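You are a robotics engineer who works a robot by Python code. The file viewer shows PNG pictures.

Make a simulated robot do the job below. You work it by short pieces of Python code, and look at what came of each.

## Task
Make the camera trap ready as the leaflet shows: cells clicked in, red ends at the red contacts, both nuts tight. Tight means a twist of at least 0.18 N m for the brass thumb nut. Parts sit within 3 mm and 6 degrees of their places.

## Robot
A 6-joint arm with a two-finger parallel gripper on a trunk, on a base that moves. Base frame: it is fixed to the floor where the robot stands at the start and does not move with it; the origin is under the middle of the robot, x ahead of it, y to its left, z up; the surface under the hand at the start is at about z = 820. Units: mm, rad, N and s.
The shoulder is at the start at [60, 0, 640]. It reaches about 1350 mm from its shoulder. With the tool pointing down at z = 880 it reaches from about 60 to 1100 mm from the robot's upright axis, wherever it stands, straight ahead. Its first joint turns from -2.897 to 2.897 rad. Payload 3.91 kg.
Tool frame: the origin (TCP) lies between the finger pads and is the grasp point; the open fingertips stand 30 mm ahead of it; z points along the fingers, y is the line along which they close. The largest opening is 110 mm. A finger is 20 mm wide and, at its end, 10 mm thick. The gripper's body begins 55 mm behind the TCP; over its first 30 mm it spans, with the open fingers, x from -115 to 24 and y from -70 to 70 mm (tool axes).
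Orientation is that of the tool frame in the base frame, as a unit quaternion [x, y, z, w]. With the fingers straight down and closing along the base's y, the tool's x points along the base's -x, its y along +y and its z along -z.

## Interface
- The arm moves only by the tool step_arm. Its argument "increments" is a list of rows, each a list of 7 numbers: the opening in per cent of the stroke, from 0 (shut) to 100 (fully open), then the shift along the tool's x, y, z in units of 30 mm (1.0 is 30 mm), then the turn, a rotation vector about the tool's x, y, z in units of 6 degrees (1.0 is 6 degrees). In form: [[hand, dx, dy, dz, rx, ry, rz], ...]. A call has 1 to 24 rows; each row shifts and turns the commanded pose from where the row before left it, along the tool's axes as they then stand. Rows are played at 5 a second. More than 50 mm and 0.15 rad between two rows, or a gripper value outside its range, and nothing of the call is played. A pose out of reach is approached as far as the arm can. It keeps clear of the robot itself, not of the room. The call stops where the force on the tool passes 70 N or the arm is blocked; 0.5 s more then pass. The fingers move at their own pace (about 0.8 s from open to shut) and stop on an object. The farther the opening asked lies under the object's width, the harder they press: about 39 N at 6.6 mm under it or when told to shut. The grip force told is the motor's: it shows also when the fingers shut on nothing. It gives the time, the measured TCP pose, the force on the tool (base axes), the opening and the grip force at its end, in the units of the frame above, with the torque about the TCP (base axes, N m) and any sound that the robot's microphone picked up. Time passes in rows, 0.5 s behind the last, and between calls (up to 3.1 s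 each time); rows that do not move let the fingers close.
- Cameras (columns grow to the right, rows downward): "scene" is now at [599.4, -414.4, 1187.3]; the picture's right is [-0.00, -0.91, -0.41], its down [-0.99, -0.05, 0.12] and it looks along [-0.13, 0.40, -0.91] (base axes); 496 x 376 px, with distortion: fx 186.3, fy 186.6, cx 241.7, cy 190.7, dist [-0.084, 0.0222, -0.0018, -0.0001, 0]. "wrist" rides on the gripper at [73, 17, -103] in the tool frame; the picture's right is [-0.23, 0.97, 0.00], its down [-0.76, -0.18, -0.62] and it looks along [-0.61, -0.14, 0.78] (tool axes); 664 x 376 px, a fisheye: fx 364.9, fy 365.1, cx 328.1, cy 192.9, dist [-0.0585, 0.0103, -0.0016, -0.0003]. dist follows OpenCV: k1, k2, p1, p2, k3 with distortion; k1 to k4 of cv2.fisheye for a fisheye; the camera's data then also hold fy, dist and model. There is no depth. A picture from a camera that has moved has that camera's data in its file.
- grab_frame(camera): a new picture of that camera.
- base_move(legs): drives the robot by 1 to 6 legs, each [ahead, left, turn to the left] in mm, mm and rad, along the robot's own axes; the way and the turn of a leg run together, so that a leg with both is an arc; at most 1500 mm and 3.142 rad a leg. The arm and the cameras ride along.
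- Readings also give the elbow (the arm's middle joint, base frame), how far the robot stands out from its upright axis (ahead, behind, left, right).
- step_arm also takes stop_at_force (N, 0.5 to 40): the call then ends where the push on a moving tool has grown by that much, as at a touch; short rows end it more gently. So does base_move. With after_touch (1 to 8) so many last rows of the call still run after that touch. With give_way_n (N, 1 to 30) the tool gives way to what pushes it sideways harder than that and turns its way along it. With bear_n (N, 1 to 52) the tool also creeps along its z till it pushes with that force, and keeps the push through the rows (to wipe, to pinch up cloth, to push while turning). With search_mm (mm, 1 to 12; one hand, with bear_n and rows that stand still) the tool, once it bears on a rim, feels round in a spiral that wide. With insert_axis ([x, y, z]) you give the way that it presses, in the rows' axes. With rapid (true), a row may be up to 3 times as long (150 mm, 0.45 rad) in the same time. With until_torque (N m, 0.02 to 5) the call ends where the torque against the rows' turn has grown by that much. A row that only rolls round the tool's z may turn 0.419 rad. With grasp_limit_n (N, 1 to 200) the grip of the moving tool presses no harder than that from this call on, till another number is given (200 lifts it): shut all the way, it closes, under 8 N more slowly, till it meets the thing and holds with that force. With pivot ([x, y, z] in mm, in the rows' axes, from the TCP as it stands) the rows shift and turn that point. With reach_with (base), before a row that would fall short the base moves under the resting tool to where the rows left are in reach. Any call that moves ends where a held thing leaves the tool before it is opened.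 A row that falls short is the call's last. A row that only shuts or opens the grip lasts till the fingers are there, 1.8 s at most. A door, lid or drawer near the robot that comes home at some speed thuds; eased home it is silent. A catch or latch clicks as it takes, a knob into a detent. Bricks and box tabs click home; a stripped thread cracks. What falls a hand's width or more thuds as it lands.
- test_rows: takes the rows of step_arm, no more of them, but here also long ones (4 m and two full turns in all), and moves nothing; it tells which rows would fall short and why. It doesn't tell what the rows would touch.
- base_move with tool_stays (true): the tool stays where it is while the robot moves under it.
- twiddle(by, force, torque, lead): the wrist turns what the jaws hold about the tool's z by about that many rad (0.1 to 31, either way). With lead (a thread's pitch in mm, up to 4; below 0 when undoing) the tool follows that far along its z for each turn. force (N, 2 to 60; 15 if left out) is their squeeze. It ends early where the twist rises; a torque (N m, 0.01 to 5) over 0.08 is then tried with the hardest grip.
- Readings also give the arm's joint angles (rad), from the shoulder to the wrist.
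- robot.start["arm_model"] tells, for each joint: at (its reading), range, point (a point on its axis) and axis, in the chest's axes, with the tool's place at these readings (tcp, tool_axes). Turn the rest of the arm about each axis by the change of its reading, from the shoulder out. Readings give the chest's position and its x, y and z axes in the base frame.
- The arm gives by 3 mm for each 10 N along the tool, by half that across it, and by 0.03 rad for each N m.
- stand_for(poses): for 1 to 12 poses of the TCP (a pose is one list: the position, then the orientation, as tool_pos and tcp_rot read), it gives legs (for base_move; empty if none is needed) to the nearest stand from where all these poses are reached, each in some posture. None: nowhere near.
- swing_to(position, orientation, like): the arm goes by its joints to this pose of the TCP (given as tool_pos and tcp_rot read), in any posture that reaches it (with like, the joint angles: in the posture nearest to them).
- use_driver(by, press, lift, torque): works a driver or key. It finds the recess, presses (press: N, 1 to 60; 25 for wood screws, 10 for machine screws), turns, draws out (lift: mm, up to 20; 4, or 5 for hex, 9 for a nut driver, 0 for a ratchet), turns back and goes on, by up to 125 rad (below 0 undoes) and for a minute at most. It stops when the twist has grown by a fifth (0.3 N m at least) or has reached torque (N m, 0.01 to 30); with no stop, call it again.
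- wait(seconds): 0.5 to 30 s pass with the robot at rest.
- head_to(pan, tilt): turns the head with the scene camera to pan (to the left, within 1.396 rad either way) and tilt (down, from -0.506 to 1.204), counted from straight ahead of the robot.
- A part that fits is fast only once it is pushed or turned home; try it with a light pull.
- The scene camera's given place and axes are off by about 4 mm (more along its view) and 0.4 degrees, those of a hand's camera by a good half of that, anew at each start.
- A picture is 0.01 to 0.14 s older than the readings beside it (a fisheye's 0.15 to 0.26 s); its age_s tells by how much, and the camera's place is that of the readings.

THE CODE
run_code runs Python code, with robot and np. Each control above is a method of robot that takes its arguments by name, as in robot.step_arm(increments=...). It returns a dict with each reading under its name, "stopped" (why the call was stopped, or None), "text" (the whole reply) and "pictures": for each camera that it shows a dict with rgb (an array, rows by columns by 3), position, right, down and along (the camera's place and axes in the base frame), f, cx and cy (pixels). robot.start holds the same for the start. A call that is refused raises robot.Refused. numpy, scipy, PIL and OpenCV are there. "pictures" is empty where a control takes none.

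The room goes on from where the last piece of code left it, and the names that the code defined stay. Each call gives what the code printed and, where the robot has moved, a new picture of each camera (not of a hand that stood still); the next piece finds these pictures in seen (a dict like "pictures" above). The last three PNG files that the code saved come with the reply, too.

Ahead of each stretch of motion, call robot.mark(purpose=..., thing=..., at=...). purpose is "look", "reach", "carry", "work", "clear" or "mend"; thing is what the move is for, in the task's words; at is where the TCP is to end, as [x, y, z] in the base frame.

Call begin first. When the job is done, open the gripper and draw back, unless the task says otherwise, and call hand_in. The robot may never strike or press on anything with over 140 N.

Request:
begin()

```text
The code runs in /workdir/runs/start0.
t: 0.0
tool_pos: [501.8, -451.7, 1142.7]
tcp_rot: [0.0, 1.0, 0.0, 0.0]
wrist_force: [-0.6, 0.6, -0.4]
wrist_torque: [-0.02, 0.01, 0.0]
gripper_width: 109.8
grip_force: 0.0
joint angles: [0.799, 0.079, 0.0, 1.349, 0.002, 1.71, -0.799]
elbow: [126.2, -66.3, 1227.1]
robot x, y, heading: [1.2, -0.4, -0.005]
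stands out: [623.0, 305.0, 305.0, 522.0]
chest position: [61.3, -0.3, 639.5]
chest axes: [[1.0, 0.0, -0.0026], [0.0, 1.0, 0.0017], [0.0026, -0.0017, 1.0]]
head pan, tilt: [0.417, 0.133]
at 0 s; pictures: scene, wrist
```

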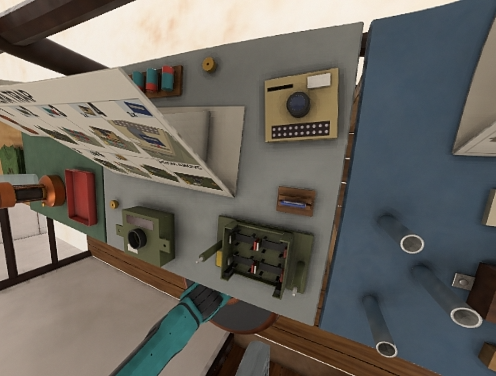

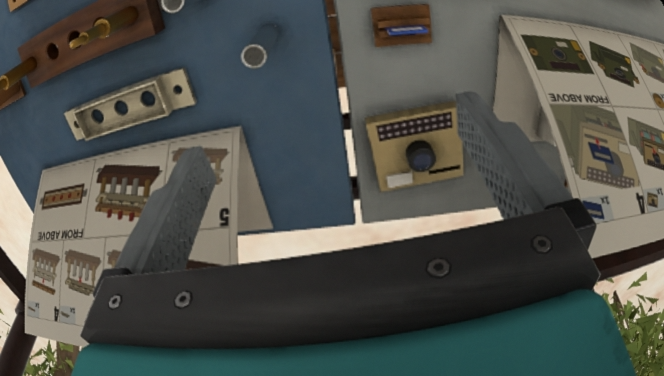

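```python
import numpy as np, cv2, json
from PIL import Image
s=robot.start
for k,v in s.items():
    if k!='pictures': print(k, v)
for n,p in s['pictures'].items():
    print(n,{k:(v if k!='rgb' else v.shape) for k,v in p.items()})
    im=Image.fromarray(p['rgb']); im=im.resize((im.width*3,im.height*3),Image.LANCZOS); im.save(f'{n}_0.png')
print([m for m in dir(robot) if not m.startswith('_')])
```

```text
stopped None
text t: 0.0
tool_pos: [501.8, -451.7, 1142.7]
tcp_rot: [0.0, 1.0, 0.0, 0.0]
wrist_force: [-0.6, 0.6, -0.4]
wrist_torque: [-0.02, 0.01, 0.0]
gripper_width: 109.8
grip_force: 0.0
joint angles: [0.799, 0.079, 0.0, 1.349, 0.002, 1.71, -0.799]
elbow: [126.2, -66.3, 1227.1]
robot x, y, heading: [1.2, -0.4, -0.005]
stands out: [623.0, 305.0, 305.0, 522.0]
chest position: [61.3, -0.3, 639.5]
chest axes: [[1.0, 0.0, -0.0026], [0.0, 1.0, 0.0017], [0.0026, -0.0017, 1.0]]
head pan, tilt: [0.417, 0.133]
t 0.0
tool_pos [501.8, -451.7, 1142.7]
tcp_rot [0.0, 1.0, 0.0, 0.0]
wrist_force [-0.6, 0.6, -0.4]
wrist_torque [-0.02, 0.01, 0.0]
gripper_width 109.8
grip_force 0.0
joint angles [0.799, 0.079, 0.0, 1.349, 0.002, 1.71, -0.799]
elbow [126.2, -66.3, 1227.1]
robot x, y, heading [1.2, -0.4, -0.005]
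stands out [623.0, 305.0, 305.0, 522.0]
chest position [61.3, -0.3, 639.5]
chest axes [[1.0, 0.0, -0.0026], [0.0, 1.0, 0.0017], [0.0026, -0.0017, 1.0]]
head pan, tilt [0.417, 0.133]
arm_model {'at': [0.79901, 0.07924, 0.0, 1.34931, 0.00122, 1.7106, -0.79884], 'range': [[-2.86234, 2.86234], [-1.46608, 2.05949], [0.0, 0.0], [0.03491, 2.56563], [-2.86234, 2.86234], [-2.00713, 2.00713], [-3.00197, 3.00197]], 'point': [[-1.3, 0.9, -149.3], [-1.7, 1.1, 0.7], [7.7, -8.7, 178.0], [61.6, -64.5, 588.2], [177.7, -183.9, 659.4], [434.5, -447.8, 713.2], [434.9, -447.9, 643.2]], 'axis': [[0.0026, -0.0017, -1.0], [0.7166, 0.6975, 0.0007], [0.0, 0.0, 0.0], [0.7166, 0.6975, 0.0007], [0.69, -0.7091, 0.1448], [0.7165, 0.6976, 0.0018], [0.0052, -0.0027, -1.0]], 'slides': [False, False, False, False, False, False, False], 'tcp': [435.6, -448.3, 508.2], 'tool_axes': [[-1.0, 0.0, -0.0052], [0.0, 1.0, -0.0027], [0.0052, -0.0027, -1.0]]}
scene {'position': array([ 599.4, -414.4, 1187.3]), 'right': array([-1.000e-04, -9.142e-01, -4.054e-01]), 'down': array([-0.9913, -0.0533,  0.1204]), 'along': array([-0.1317,  0.4018, -0.9062]), 'f': 186.3, 'cx': 241.7, 'cy': 190.7, 'fy': 186.6, 'dist': array([-0.084 ,  0.0222, -0.0018, -0.0001,  0.    ]), 'model': 'radial', 'age_s': 0.055, 'rgb': (376, 496, 3)}
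wrist {'position': array([ 427.8, -435.4, 1245.5]), 'right': array([0.2293, 0.9733, 0.0018]), 'down': array([ 0.7616, -0.1806,  0.6224]), 'along': array([ 0.6061, -0.1414, -0.7827]), 'f': 364.9, 'cx': 328.1, 'cy': 192.9, 'fy': 365.1, 'dist': array([-0.0585,  0.0103, -0.0016, -0.0003]), 'model': 'fisheye', 'age_s': 0.222, 'rgb': (376, 664, 3)}
['Refused', 'start']
at 0 s; pictures: scene_0.png, wrist_0.png
```

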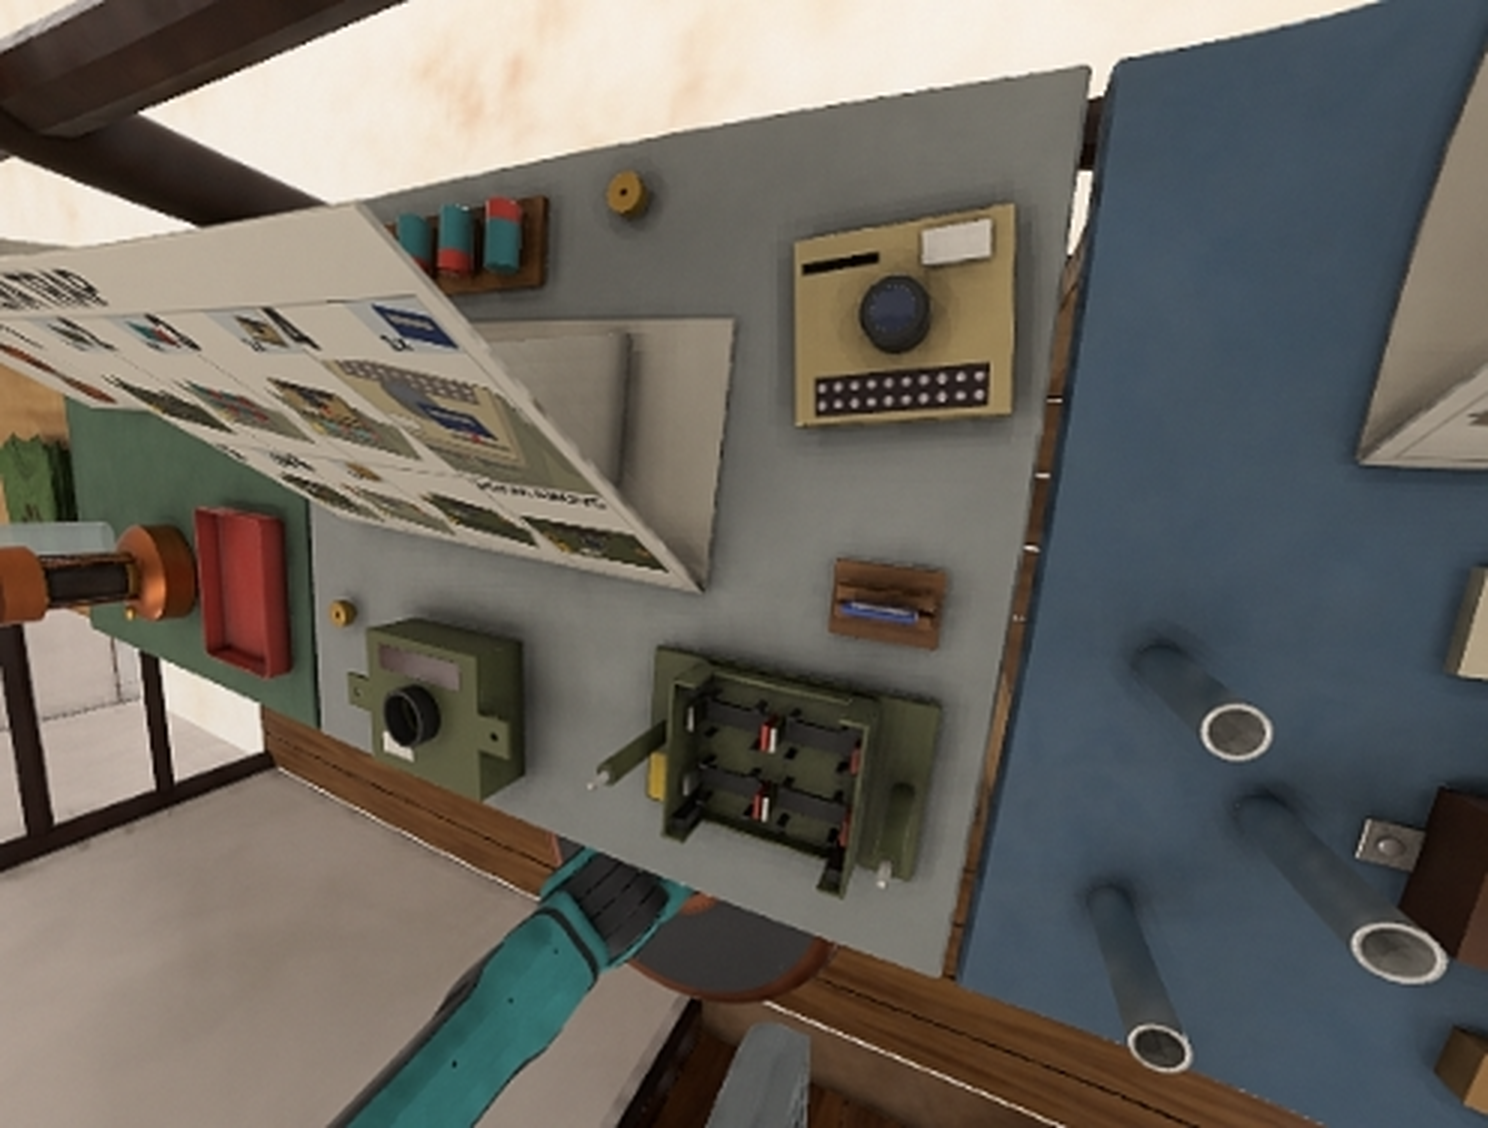

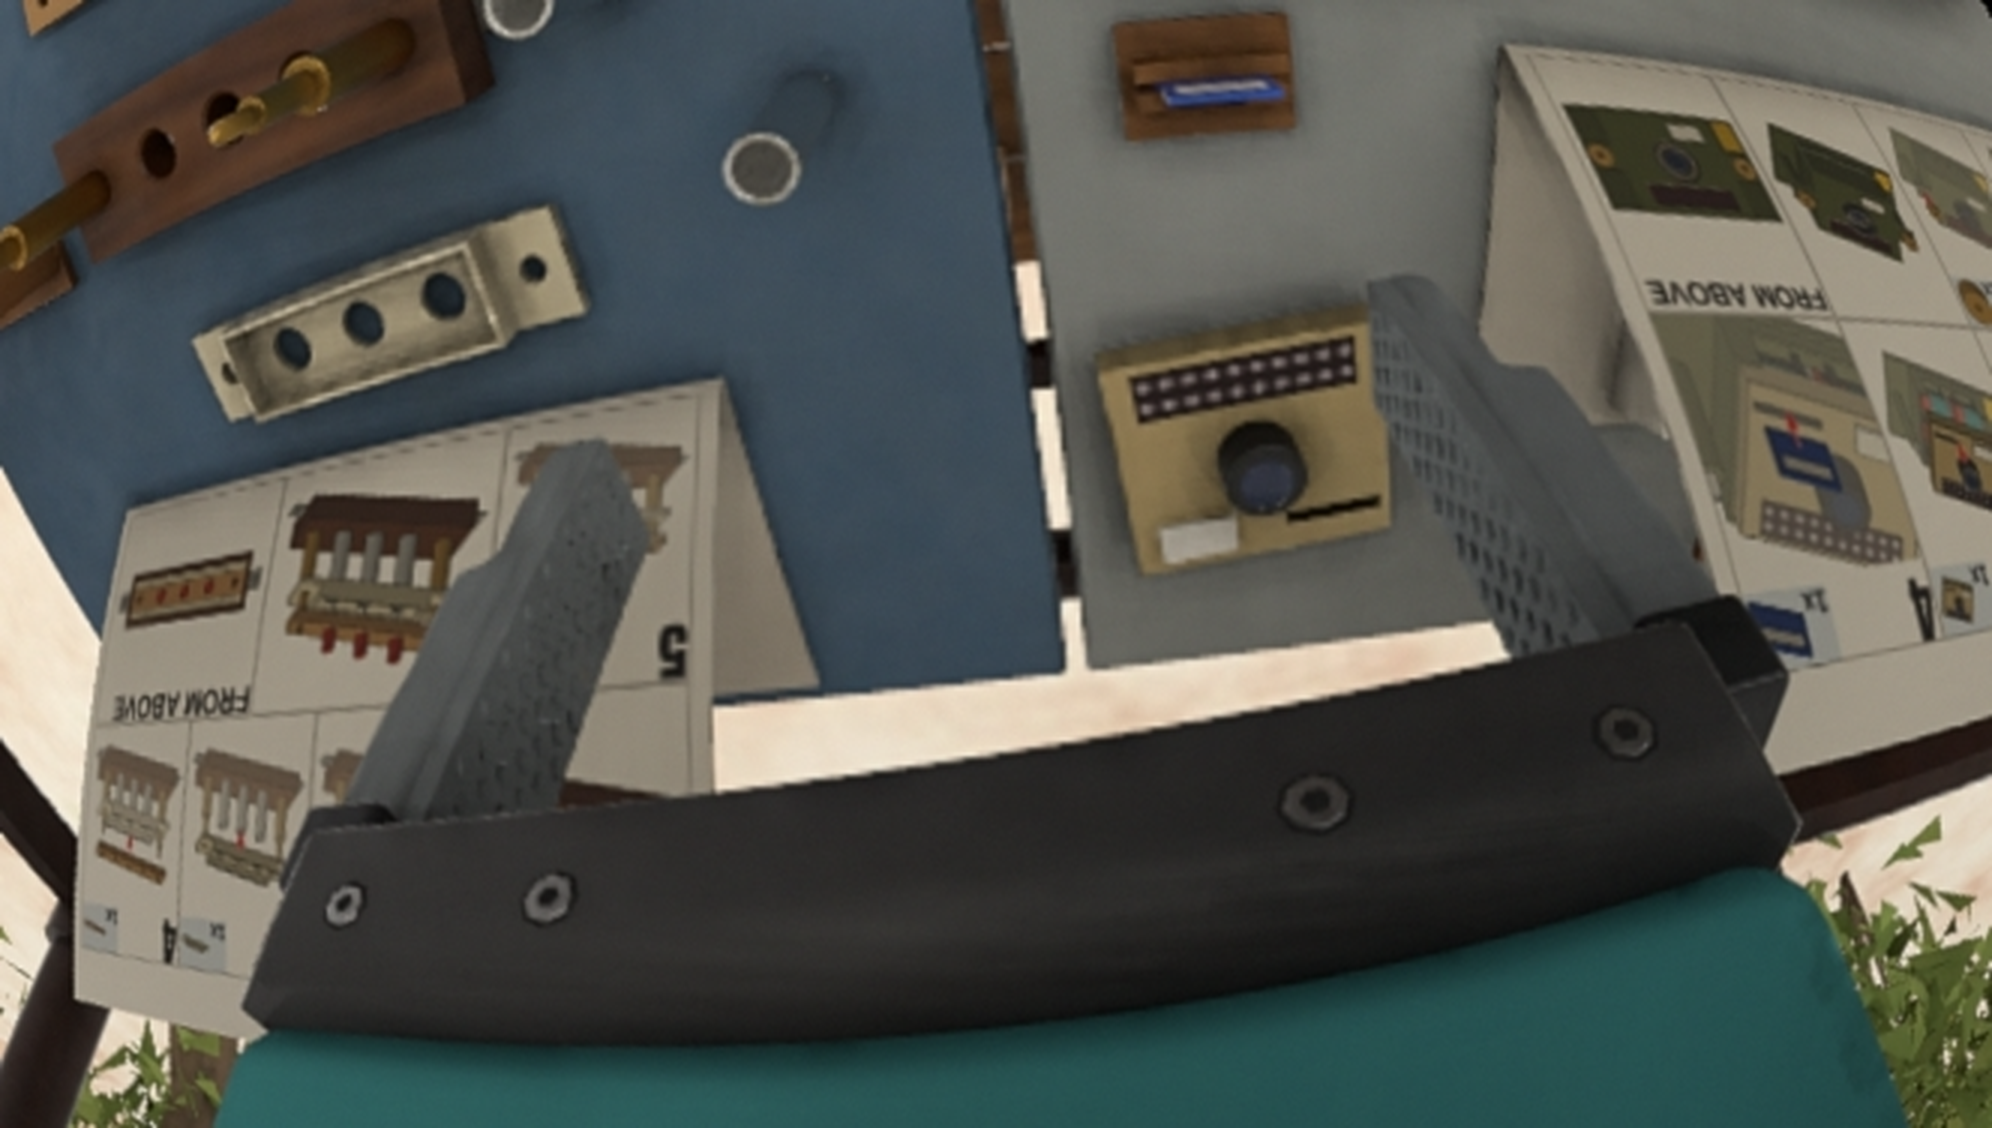

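```python
from scipy.spatial.transform import Rotation as Rot
def camR(p): 
    R=np.array([p['right'],p['down'],p['along']],float)
    u,_,vt=np.linalg.svd(R); return u@vt
def proj(p,P):
    P=np.asarray(P,float); sh=P.shape[:-1]
    X=(P.reshape(-1,3)-np.asarray(p['position']))@camR(p).T
    d=p['dist']
    if p['model']=='fisheye':
        r=np.hypot(X[:,0],X[:,1]); th=np.arctan2(r,X[:,2])
        td=th*(1+d[0]*th**2+d[1]*th**4+d[2]*th**6+d[3]*th**8)
        sc=td/np.maximum(r,1e-9); x=X[:,0]*sc; y=X[:,1]*sc
        bad=th>1.5
    else:
        z=np.maximum(X[:,2],1e-6)
        a=X[:,0]/z; b=X[:,1]/z; r2=a*a+b*b
        k=1+d[0]*r2+d[1]*r2**2+d[4]*r2**3
        x=a*k+2*d[2]*a*b+d[3]*(r2+2*a*a); y=b*k+d[2]*(r2+2*b*b)+2*d[3]*a*b
        bad=(X[:,2]<=0)|(r2>6)
    uv=np.stack([p['f']*x+p['cx'],p['fy']*y+p['cy']],-1); uv[bad]=-1000
    return uv.reshape(*sh,2)
def ray(p,u,v):
    K=np.array([[p['f'],0,p['cx']],[0,p['fy'],p['cy']],[0,0,1.]])
    d=np.array(p['dist'],float)
    if p['model']=='fisheye':
        x=(u-p['cx'])/p['f']; y=(v-p['cy'])/p['fy']; td=np.hypot(x,y); th=td
        for _ in range(30):
            f=th*(1+d[0]*th**2+d[1]*th**4+d[2]*th**6+d[3]*th**8)-td
            th-=f/(1+3*d[0]*th**2+5*d[1]*th**4+7*d[2]*th**6+9*d[3]*th**8)
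        r=np.array([np.sin(th)*x/max(td,1e-9),np.sin(th)*y/max(td,1e-9),np.cos(th)])
    else:
        q=cv2.undistortPointsIter(np.array([[[u,v]]],float),K,d,None,None,(3,100,1e-10))[0,0]
        r=np.array([q[0],q[1],1.]); r/=np.linalg.norm(r)
    return camR(p).T@r
def hit(p,u,v,z):
    r=ray(p,u,v); o=np.asarray(p['position'],float); return o+r*(z-o[2])/r[2]
def tri(obs):
    A=np.zeros((3,3)); b=np.zeros(3)
    for p,u,v in obs:
        r=ray(p,u,v); M=np.eye(3)-np.outer(r,r); A+=M; b+=M@np.asarray(p['position'],float)
    X=np.linalg.solve(A,b)
    return X,[np.round(proj(p,X)-[u,v],1).tolist() for p,u,v in obs]
def ortho(p,x0,x1,y0,y1,z,s=2,name=None,grid=50):
    # picture: up=+x, left=+y
    xs=np.arange(x1,x0,-1/s); ys=np.arange(y1,y0,-1/s)
    Y,X=np.meshgrid(ys,xs); P=np.stack([X,Y,np.full_like(X,z)],-1)
    uv=proj(p,P).astype(np.float32)
    im=cv2.remap(p['rgb'],uv[...,0],uv[...,1],cv2.INTER_CUBIC)
    if grid:
        im=np.ascontiguousarray(im)
        for x in np.arange(np.ceil(x0/grid)*grid,x1,grid):
            r=int(round((x1-x)*s)); cv2.line(im,(0,r),(12,r),(255,255,0),1); cv2.putText(im,str(int(x)),(14,r+4),0,0.45,(255,255,0),1)
            for y in np.arange(np.ceil(y0/grid)*grid,y1,grid):
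                c=int(round((y1-y)*s)); cv2.drawMarker(im,(c,r),(255,255,0),cv2.MARKER_CROSS,5,1)
        for y in np.arange(np.ceil(y0/grid)*grid,y1,grid):
            c=int(round((y1-y)*s)); cv2.line(im,(c,0),(c,12),(255,255,0),1); cv2.putText(im,str(int(y)),(c-15,26),0,0.45,(255,255,0),1)
    if name: Image.fromarray(im).save(name)
    return im
def crop(p,u0,v0,u1,v1,k,name,rot=False,gam=1.0):
    a=p['rgb'][v0:v1,u0:u1]
    if gam!=1: a=(255*(a/255.)**gam).astype(np.uint8)
    im=Image.fromarray(a).resize(((u1-u0)*k,(v1-v0)*k),Image.BICUBIC)
    a=np.array(im)
    st=10 if k>=6 else 20 if k>=3 else 50
    if not rot:
        for u in range((u0//st+1)*st,u1,st):
            c=int((u-u0+.5)*k); cv2.line(a,(c,0),(c,8),(255,255,0),1); cv2.putText(a,str(u),(c-12,20),0,0.4,(255,255,0),1)
        for v in range((v0//st+1)*st,v1,st):
            c=int((v-v0+.5)*k); cv2.line(a,(0,c),(8,c),(255,255,0),1); cv2.putText(a,str(v),(10,c+4),0,0.4,(255,255,0),1)
    else: a=a[::-1,::-1]
    Image.fromarray(a).save(name)
S0=s['pictures']['scene']; W0=s['pictures']['wrist']
ortho(S0,200,850,-600,300,820,2,'o0.png')
crop(S0,185,175,325,310,9,'c0.png',gam=0.7)
crop(S0,0,40,260,210,6,'c1.png')
```

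```text
at 0 s; pictures: o0.png, c0.png, c1.png
```

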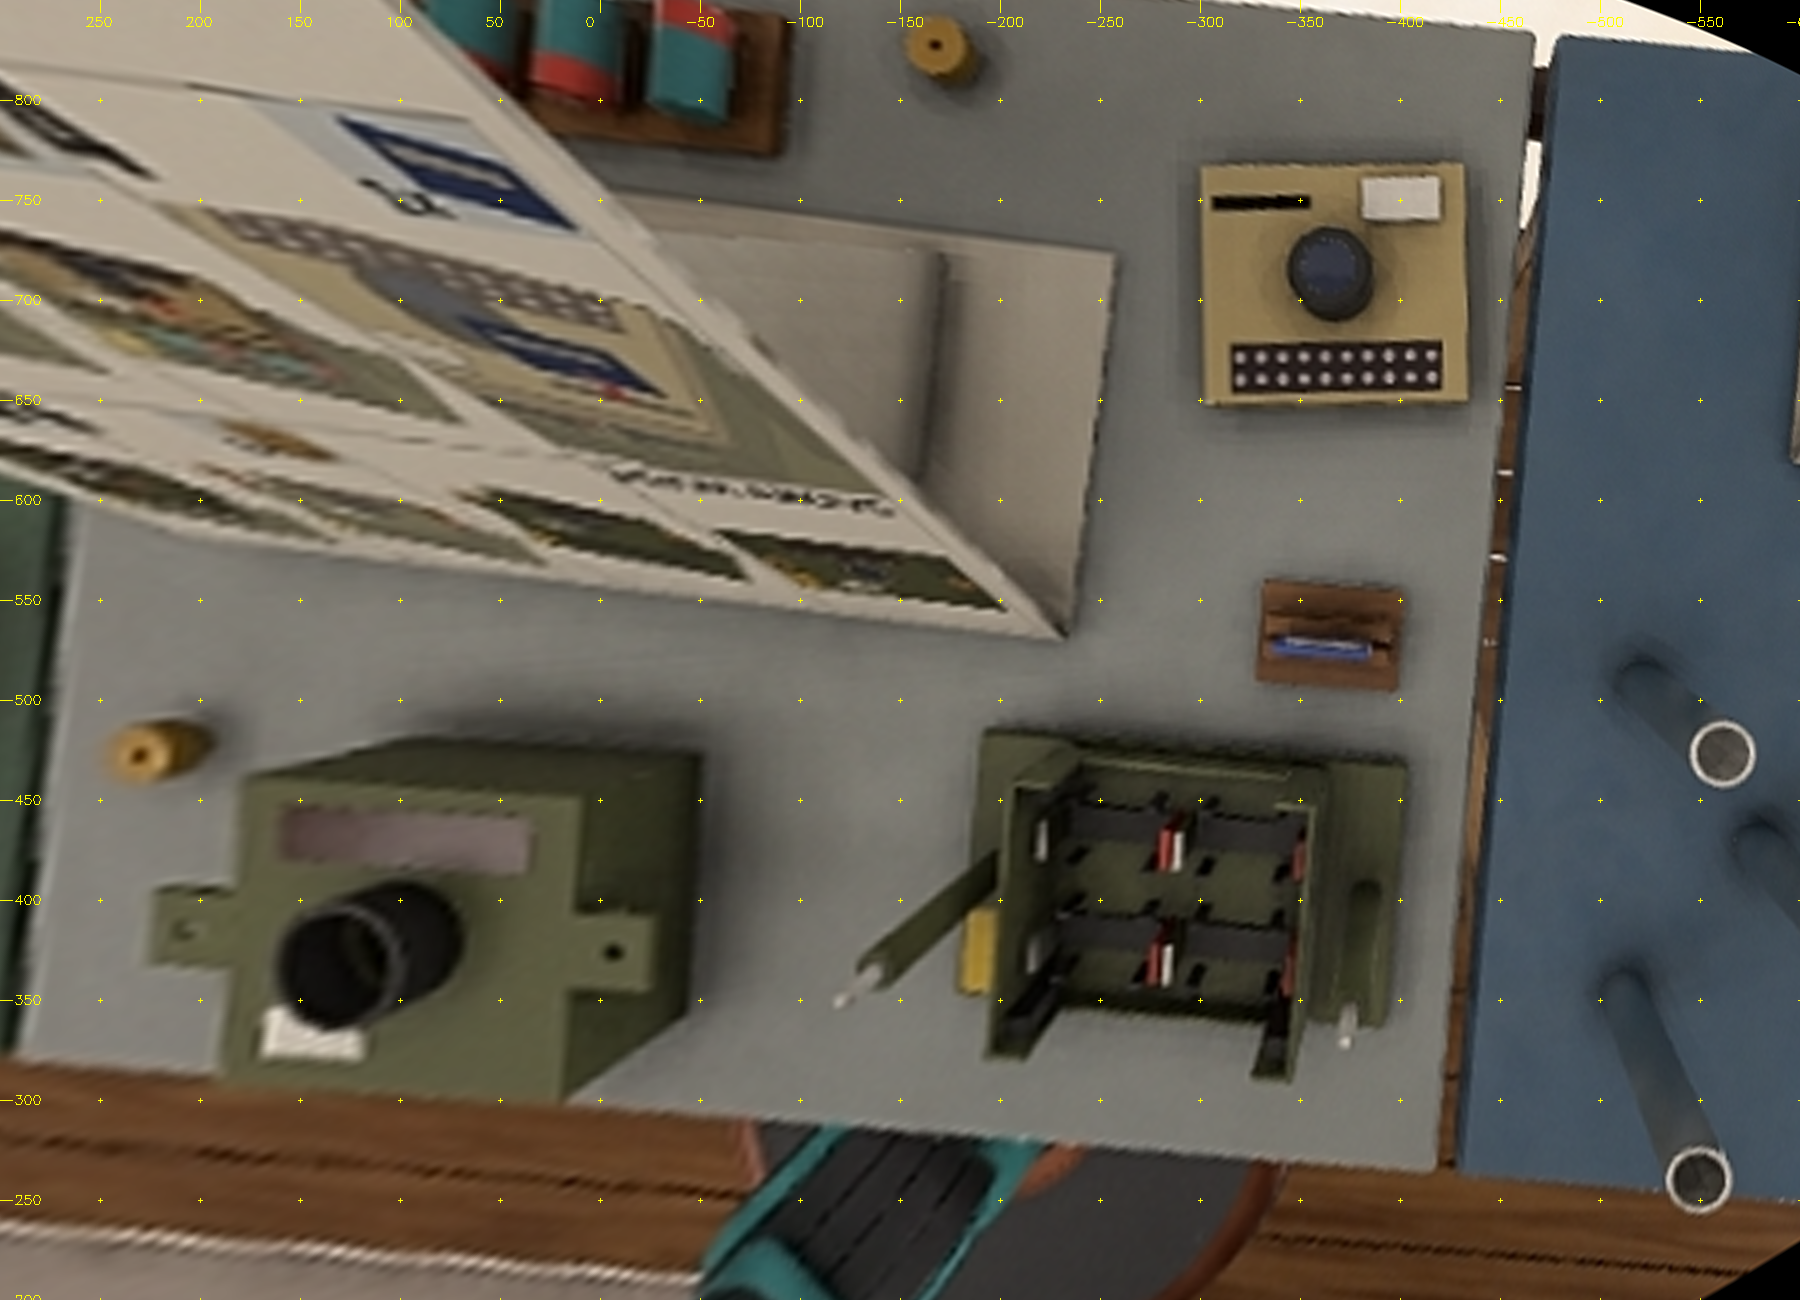

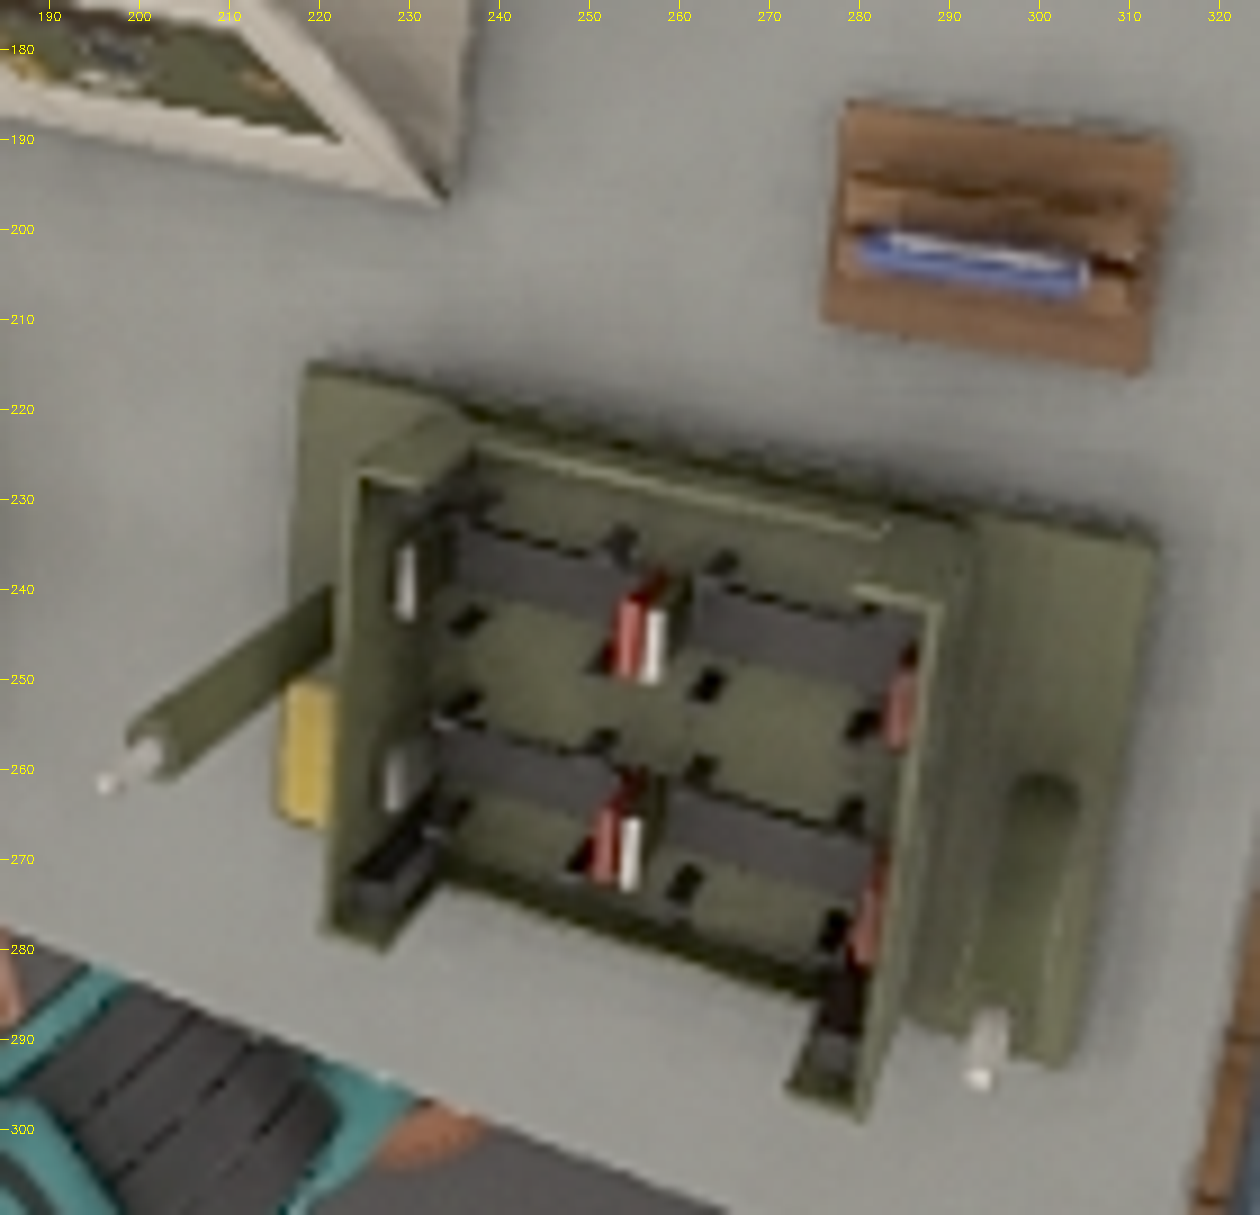

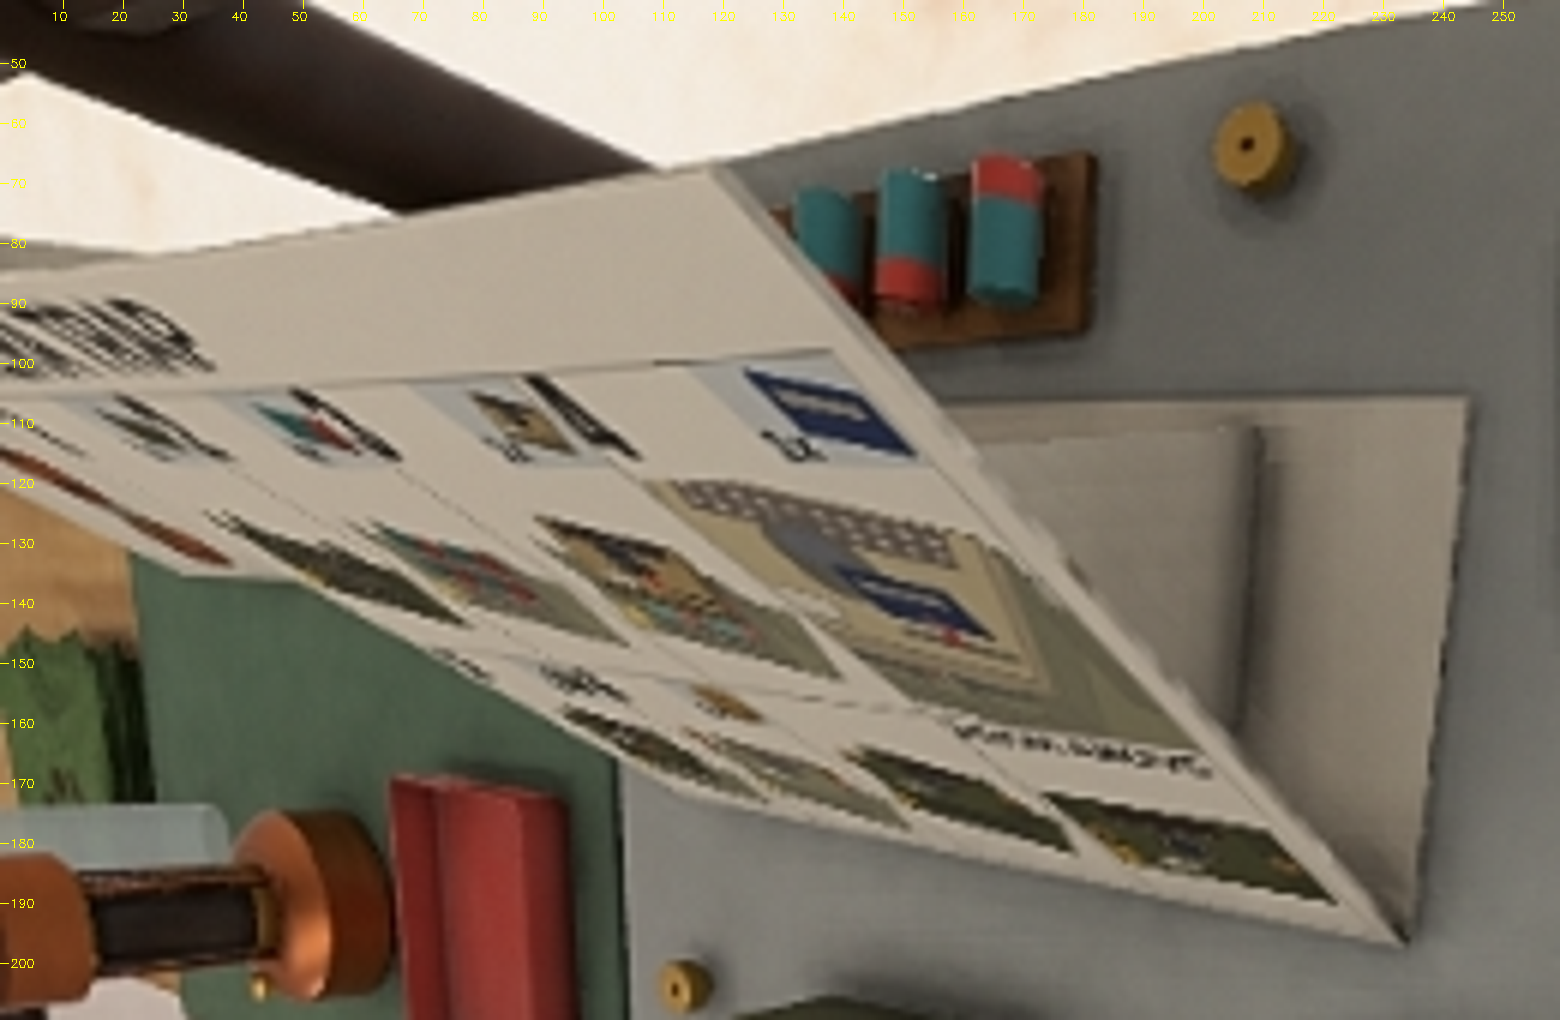

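```python
robot.mark(purpose="look",thing="leaflet",at=[501.8,-451.7,1142.7])
r=robot.head_to(pan=0.75,tilt=0.133)
print(r['text'])
for n,p in r['pictures'].items():
    print(n,{k:(v if k!='rgb' else v.shape) for k,v in p.items()})
```

```text
t: 1.2
tool_pos: [501.8, -451.7, 1142.4]
tcp_rot: [0.0, 1.0, 0.001, -0.001]
wrist_force: [0.5, -0.7, 0.4]
wrist_torque: [0.01, -0.01, 0.01]
gripper_width: 109.8
grip_force: 0.0
joint angles: [0.799, 0.08, 0.0, 1.349, 0.002, 1.712, -0.799]
elbow: [126.2, -66.3, 1227.1]
robot x, y, heading: [1.2, -0.4, -0.005]
stands out: [623.0, 305.0, 305.0, 522.0]
chest position: [61.3, -0.3, 639.5]
chest axes: [[1.0, 0.0, -0.0026], [0.0, 1.0, 0.0017], [0.0026, -0.0017, 1.0]]
head pan, tilt: [0.749, 0.133]
at 1 s; pictures: scene, wrist
```

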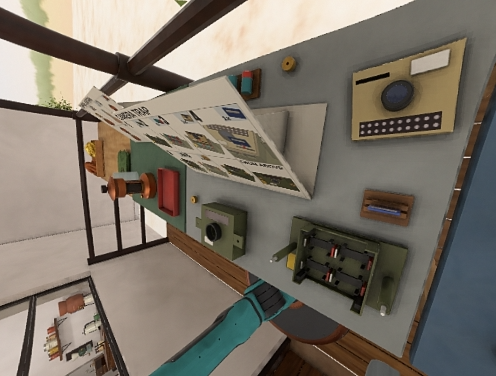

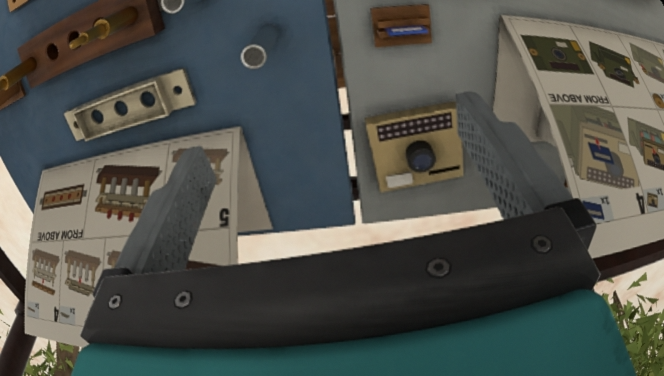

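```python
for n,p in seen.items():
    print(n,{k:(v if k!='rgb' else v.shape) for k,v in p.items()})
S1=seen['scene']
R0=camR(S0);R1=camR(S1)
print(Rot.from_matrix(R1.T@R0).as_rotvec(), S1['position']-S0['position'])
crop(S1,60,40,340,230,6,'c1.png')
```

```text
scene {'position': array([ 599.5, -388.6, 1204.1]), 'right': array([-7.000e-04, -7.315e-01, -6.818e-01]), 'down': array([-0.9912, -0.0898,  0.0974]), 'along': array([-0.1324,  0.6759, -0.725 ]), 'f': 186.3, 'cx': 241.7, 'cy': 190.7, 'fy': 186.6, 'dist': array([-0.084 ,  0.0222, -0.0018, -0.0001,  0.    ]), 'model': 'radial', 'age_s': 0.043, 'rgb': (376, 496, 3)}
wrist {'position': array([ 427.9, -435.6, 1245.3]), 'right': array([0.2293, 0.9734, 0.0025]), 'down': array([ 0.7622, -0.1811,  0.6214]), 'along': array([ 0.6053, -0.1406, -0.7835]), 'f': 364.9, 'cx': 328.1, 'cy': 192.9, 'fy': 365.1, 'dist': array([-0.0585,  0.0103, -0.0016, -0.0003]), 'model': 'fisheye', 'age_s': 0.21, 'rgb': (376, 664, 3)}
[ 3.32894288e-01  9.83128464e-04 -1.03910819e-04] [ 0.1 25.8 16.8]
at 1 s; pictures: c1.png
```

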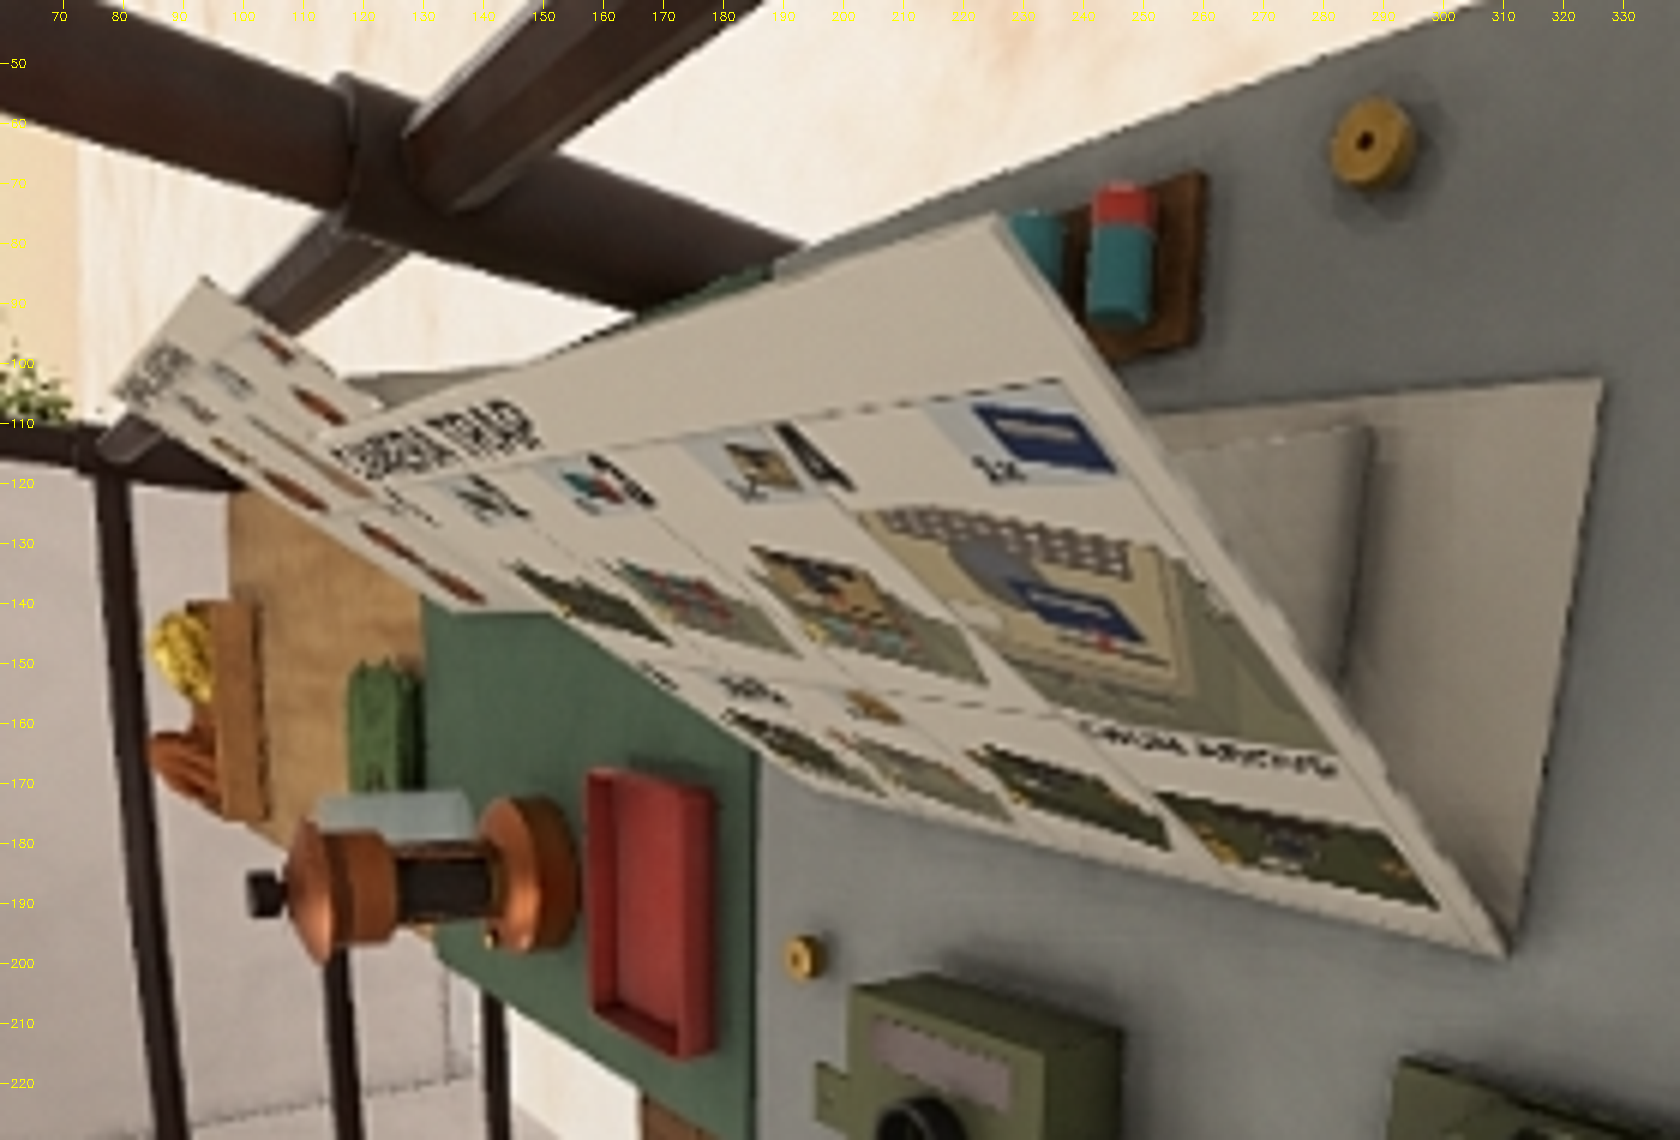

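```python
print('leaflet corner',tri([(S0,234,196.5),(S1,310.5,199),(W0,501.5,15)]))
print('leaflet top right',tri([(S0,119,66.5),(S1,225,75)]))
print('mat corner',tri([(S0,363,22),(W0,363,222)]))
print('lens',tri([(S0,298,103.5),(W0,422.5,159)]))
print('module corner',tri([(S0,338,68),(W0,380.5,191)]))
print('module corner',tri([(S0,264.5,80.5),(W0,463,175)]))
A=hit(S0,234,196.5,820); B=hit(S0,112,171,820); print(A,B, hit(S1,200,172,820),hit(S1,310.5,199,820))
e=(B-A); e/=np.linalg.norm(e)
def hitplane(p,u,v,P0,n):
    r=ray(p,u,v); o=np.asarray(p['position'],float); return o+r*((P0-o)@n)/(r@n)
T=hitplane(S0,119,66.5,A,e); print(T,hitplane(S1,225,75,A,e), e)
up=(T-A)/np.linalg.norm(T-A); nL=np.cross(e,up)
print(np.linalg.norm(T-A), up, hitplane(S1,113,112,A,nL))
def rect(p,O,ex,ey,w,h,s,name=None):
    xs=np.arange(0,w,1/s); ys=np.arange(0,h,1/s)
    X,Y=np.meshgrid(xs,ys); P=O+X[...,None]*ex+Y[...,None]*ey
    uv=proj(p,P).astype(np.float32)
    im=cv2.remap(p['rgb'],uv[...,0],uv[...,1],cv2.INTER_CUBIC)
    if name: Image.fromarray(im).save(name)
    return im
O=T+e*480+up*10
rect(S1,O,-e,-up,500,330,3,'l1.png'); rect(W0,O,-e,-up,500,330,3,'l2.png');
```

```text
leaflet corner (array([ 531.35564456, -234.75417692,  821.93921395]), [[0.4, 0.5], [1.1, -0.5], [2.3, -0.0]])
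leaflet top right (array([ 684.25056458, -252.91303051, 1081.37602528]), [[0.0, 0.1], [-0.0, -0.1]])
mat corner (array([ 845.67781579, -471.53993917,  800.583257  ]), [[1.1, -0.6], [0.9, -0.5]])
lens (array([ 703.95997779, -371.35837916,  854.39608036]), [[0.7, -0.1], [0.8, -0.1]])
module corner (array([ 762.28097589, -433.37874971,  831.34207476]), [[1.2, -0.4], [1.1, -0.4]])
module corner (array([ 759.85107223, -307.36480854,  834.23422202]), [[1.2, -0.0], [1.5, 0.0]])
[ 532.0071844  -232.77227298  820.        ] [585.42403043 213.00528324 820.        ] [577.96935427 172.48191116 820.        ] [ 529.57388742 -231.68384621  820.        ]
[ 685.25869824 -251.13616861 1080.22487565] [ 685.28225499 -251.13899138 1079.76144384] [0.11897733 0.99289697 0.        ]
302.5561849692617 [ 0.5065225  -0.06069582  0.86008777] [ 736.43275912  169.8126892  1081.45090462]
at 1 s; pictures: l1.png, l2.png
```

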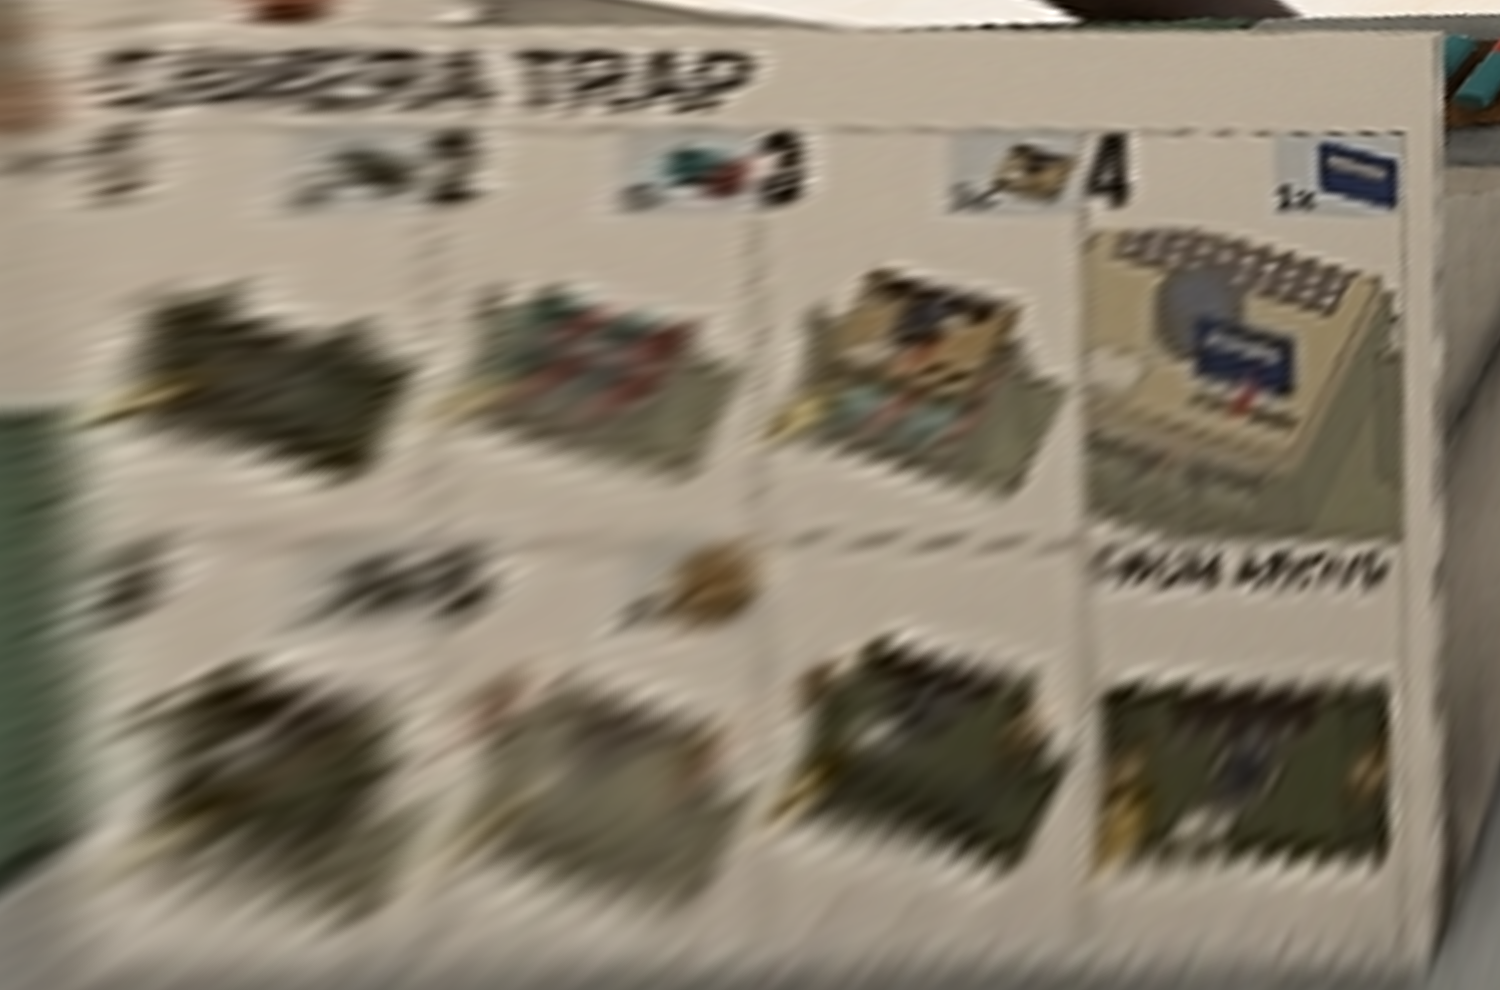

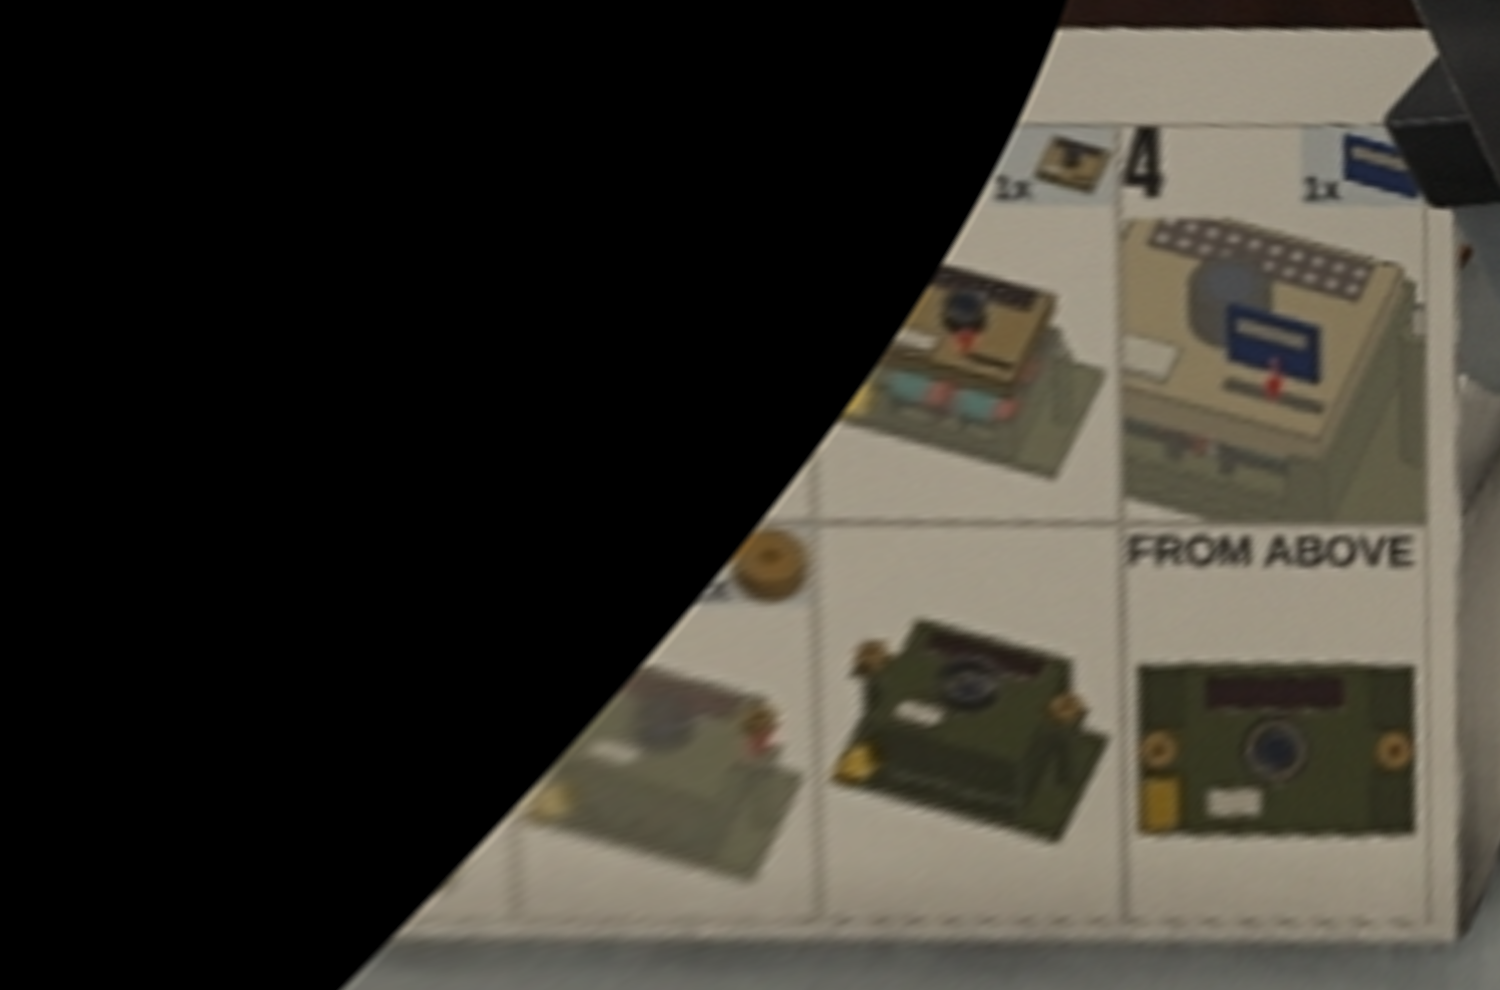

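```python
robot.mark(purpose="look",thing="cells",at=[501.8,-451.7,1142.7])
r=robot.head_to(pan=0.45,tilt=-0.5)
print(r['text'])
S2=robot.grab_frame(camera='scene')['pictures']['scene']
print({k:(v if k!='rgb' else v.shape) for k,v in S2.items()})
crop(S2,0,0,496,376,3,'c1.png')
```

```text
t: 2.6
tool_pos: [501.8, -451.7, 1142.4]
tcp_rot: [0.0, 1.0, 0.001, -0.001]
wrist_force: [0.3, 0.4, -0.6]
wrist_torque: [-0.02, -0.05, -0.01]
gripper_width: 109.8
grip_force: 0.1
joint angles: [0.799, 0.08, 0.0, 1.349, 0.002, 1.712, -0.799]
elbow: [126.2, -66.3, 1227.1]
robot x, y, heading: [1.2, -0.4, -0.005]
stands out: [665.0, 305.0, 305.0, 522.0]
chest position: [61.3, -0.3, 639.5]
chest axes: [[1.0, 0.0, -0.0026], [0.0, 1.0, 0.0017], [0.0026, -0.0017, 1.0]]
head pan, tilt: [0.452, -0.497]
{'position': array([ 652.3, -422.6, 1211.3]), 'right': array([-5.000e-04, -8.989e-01, -4.382e-01]), 'down': array([-0.8789,  0.2094, -0.4286]), 'along': array([ 0.477 ,  0.3849, -0.7901]), 'f': 186.3, 'cx': 241.7, 'cy': 190.7, 'fy': 186.6, 'dist': array([-0.084 ,  0.0222, -0.0018, -0.0001,  0.    ]), 'model': 'radial', 'age_s': 0.031, 'rgb': (376, 496, 3)}
at 3 s; pictures: scene, wrist, c1.png
```

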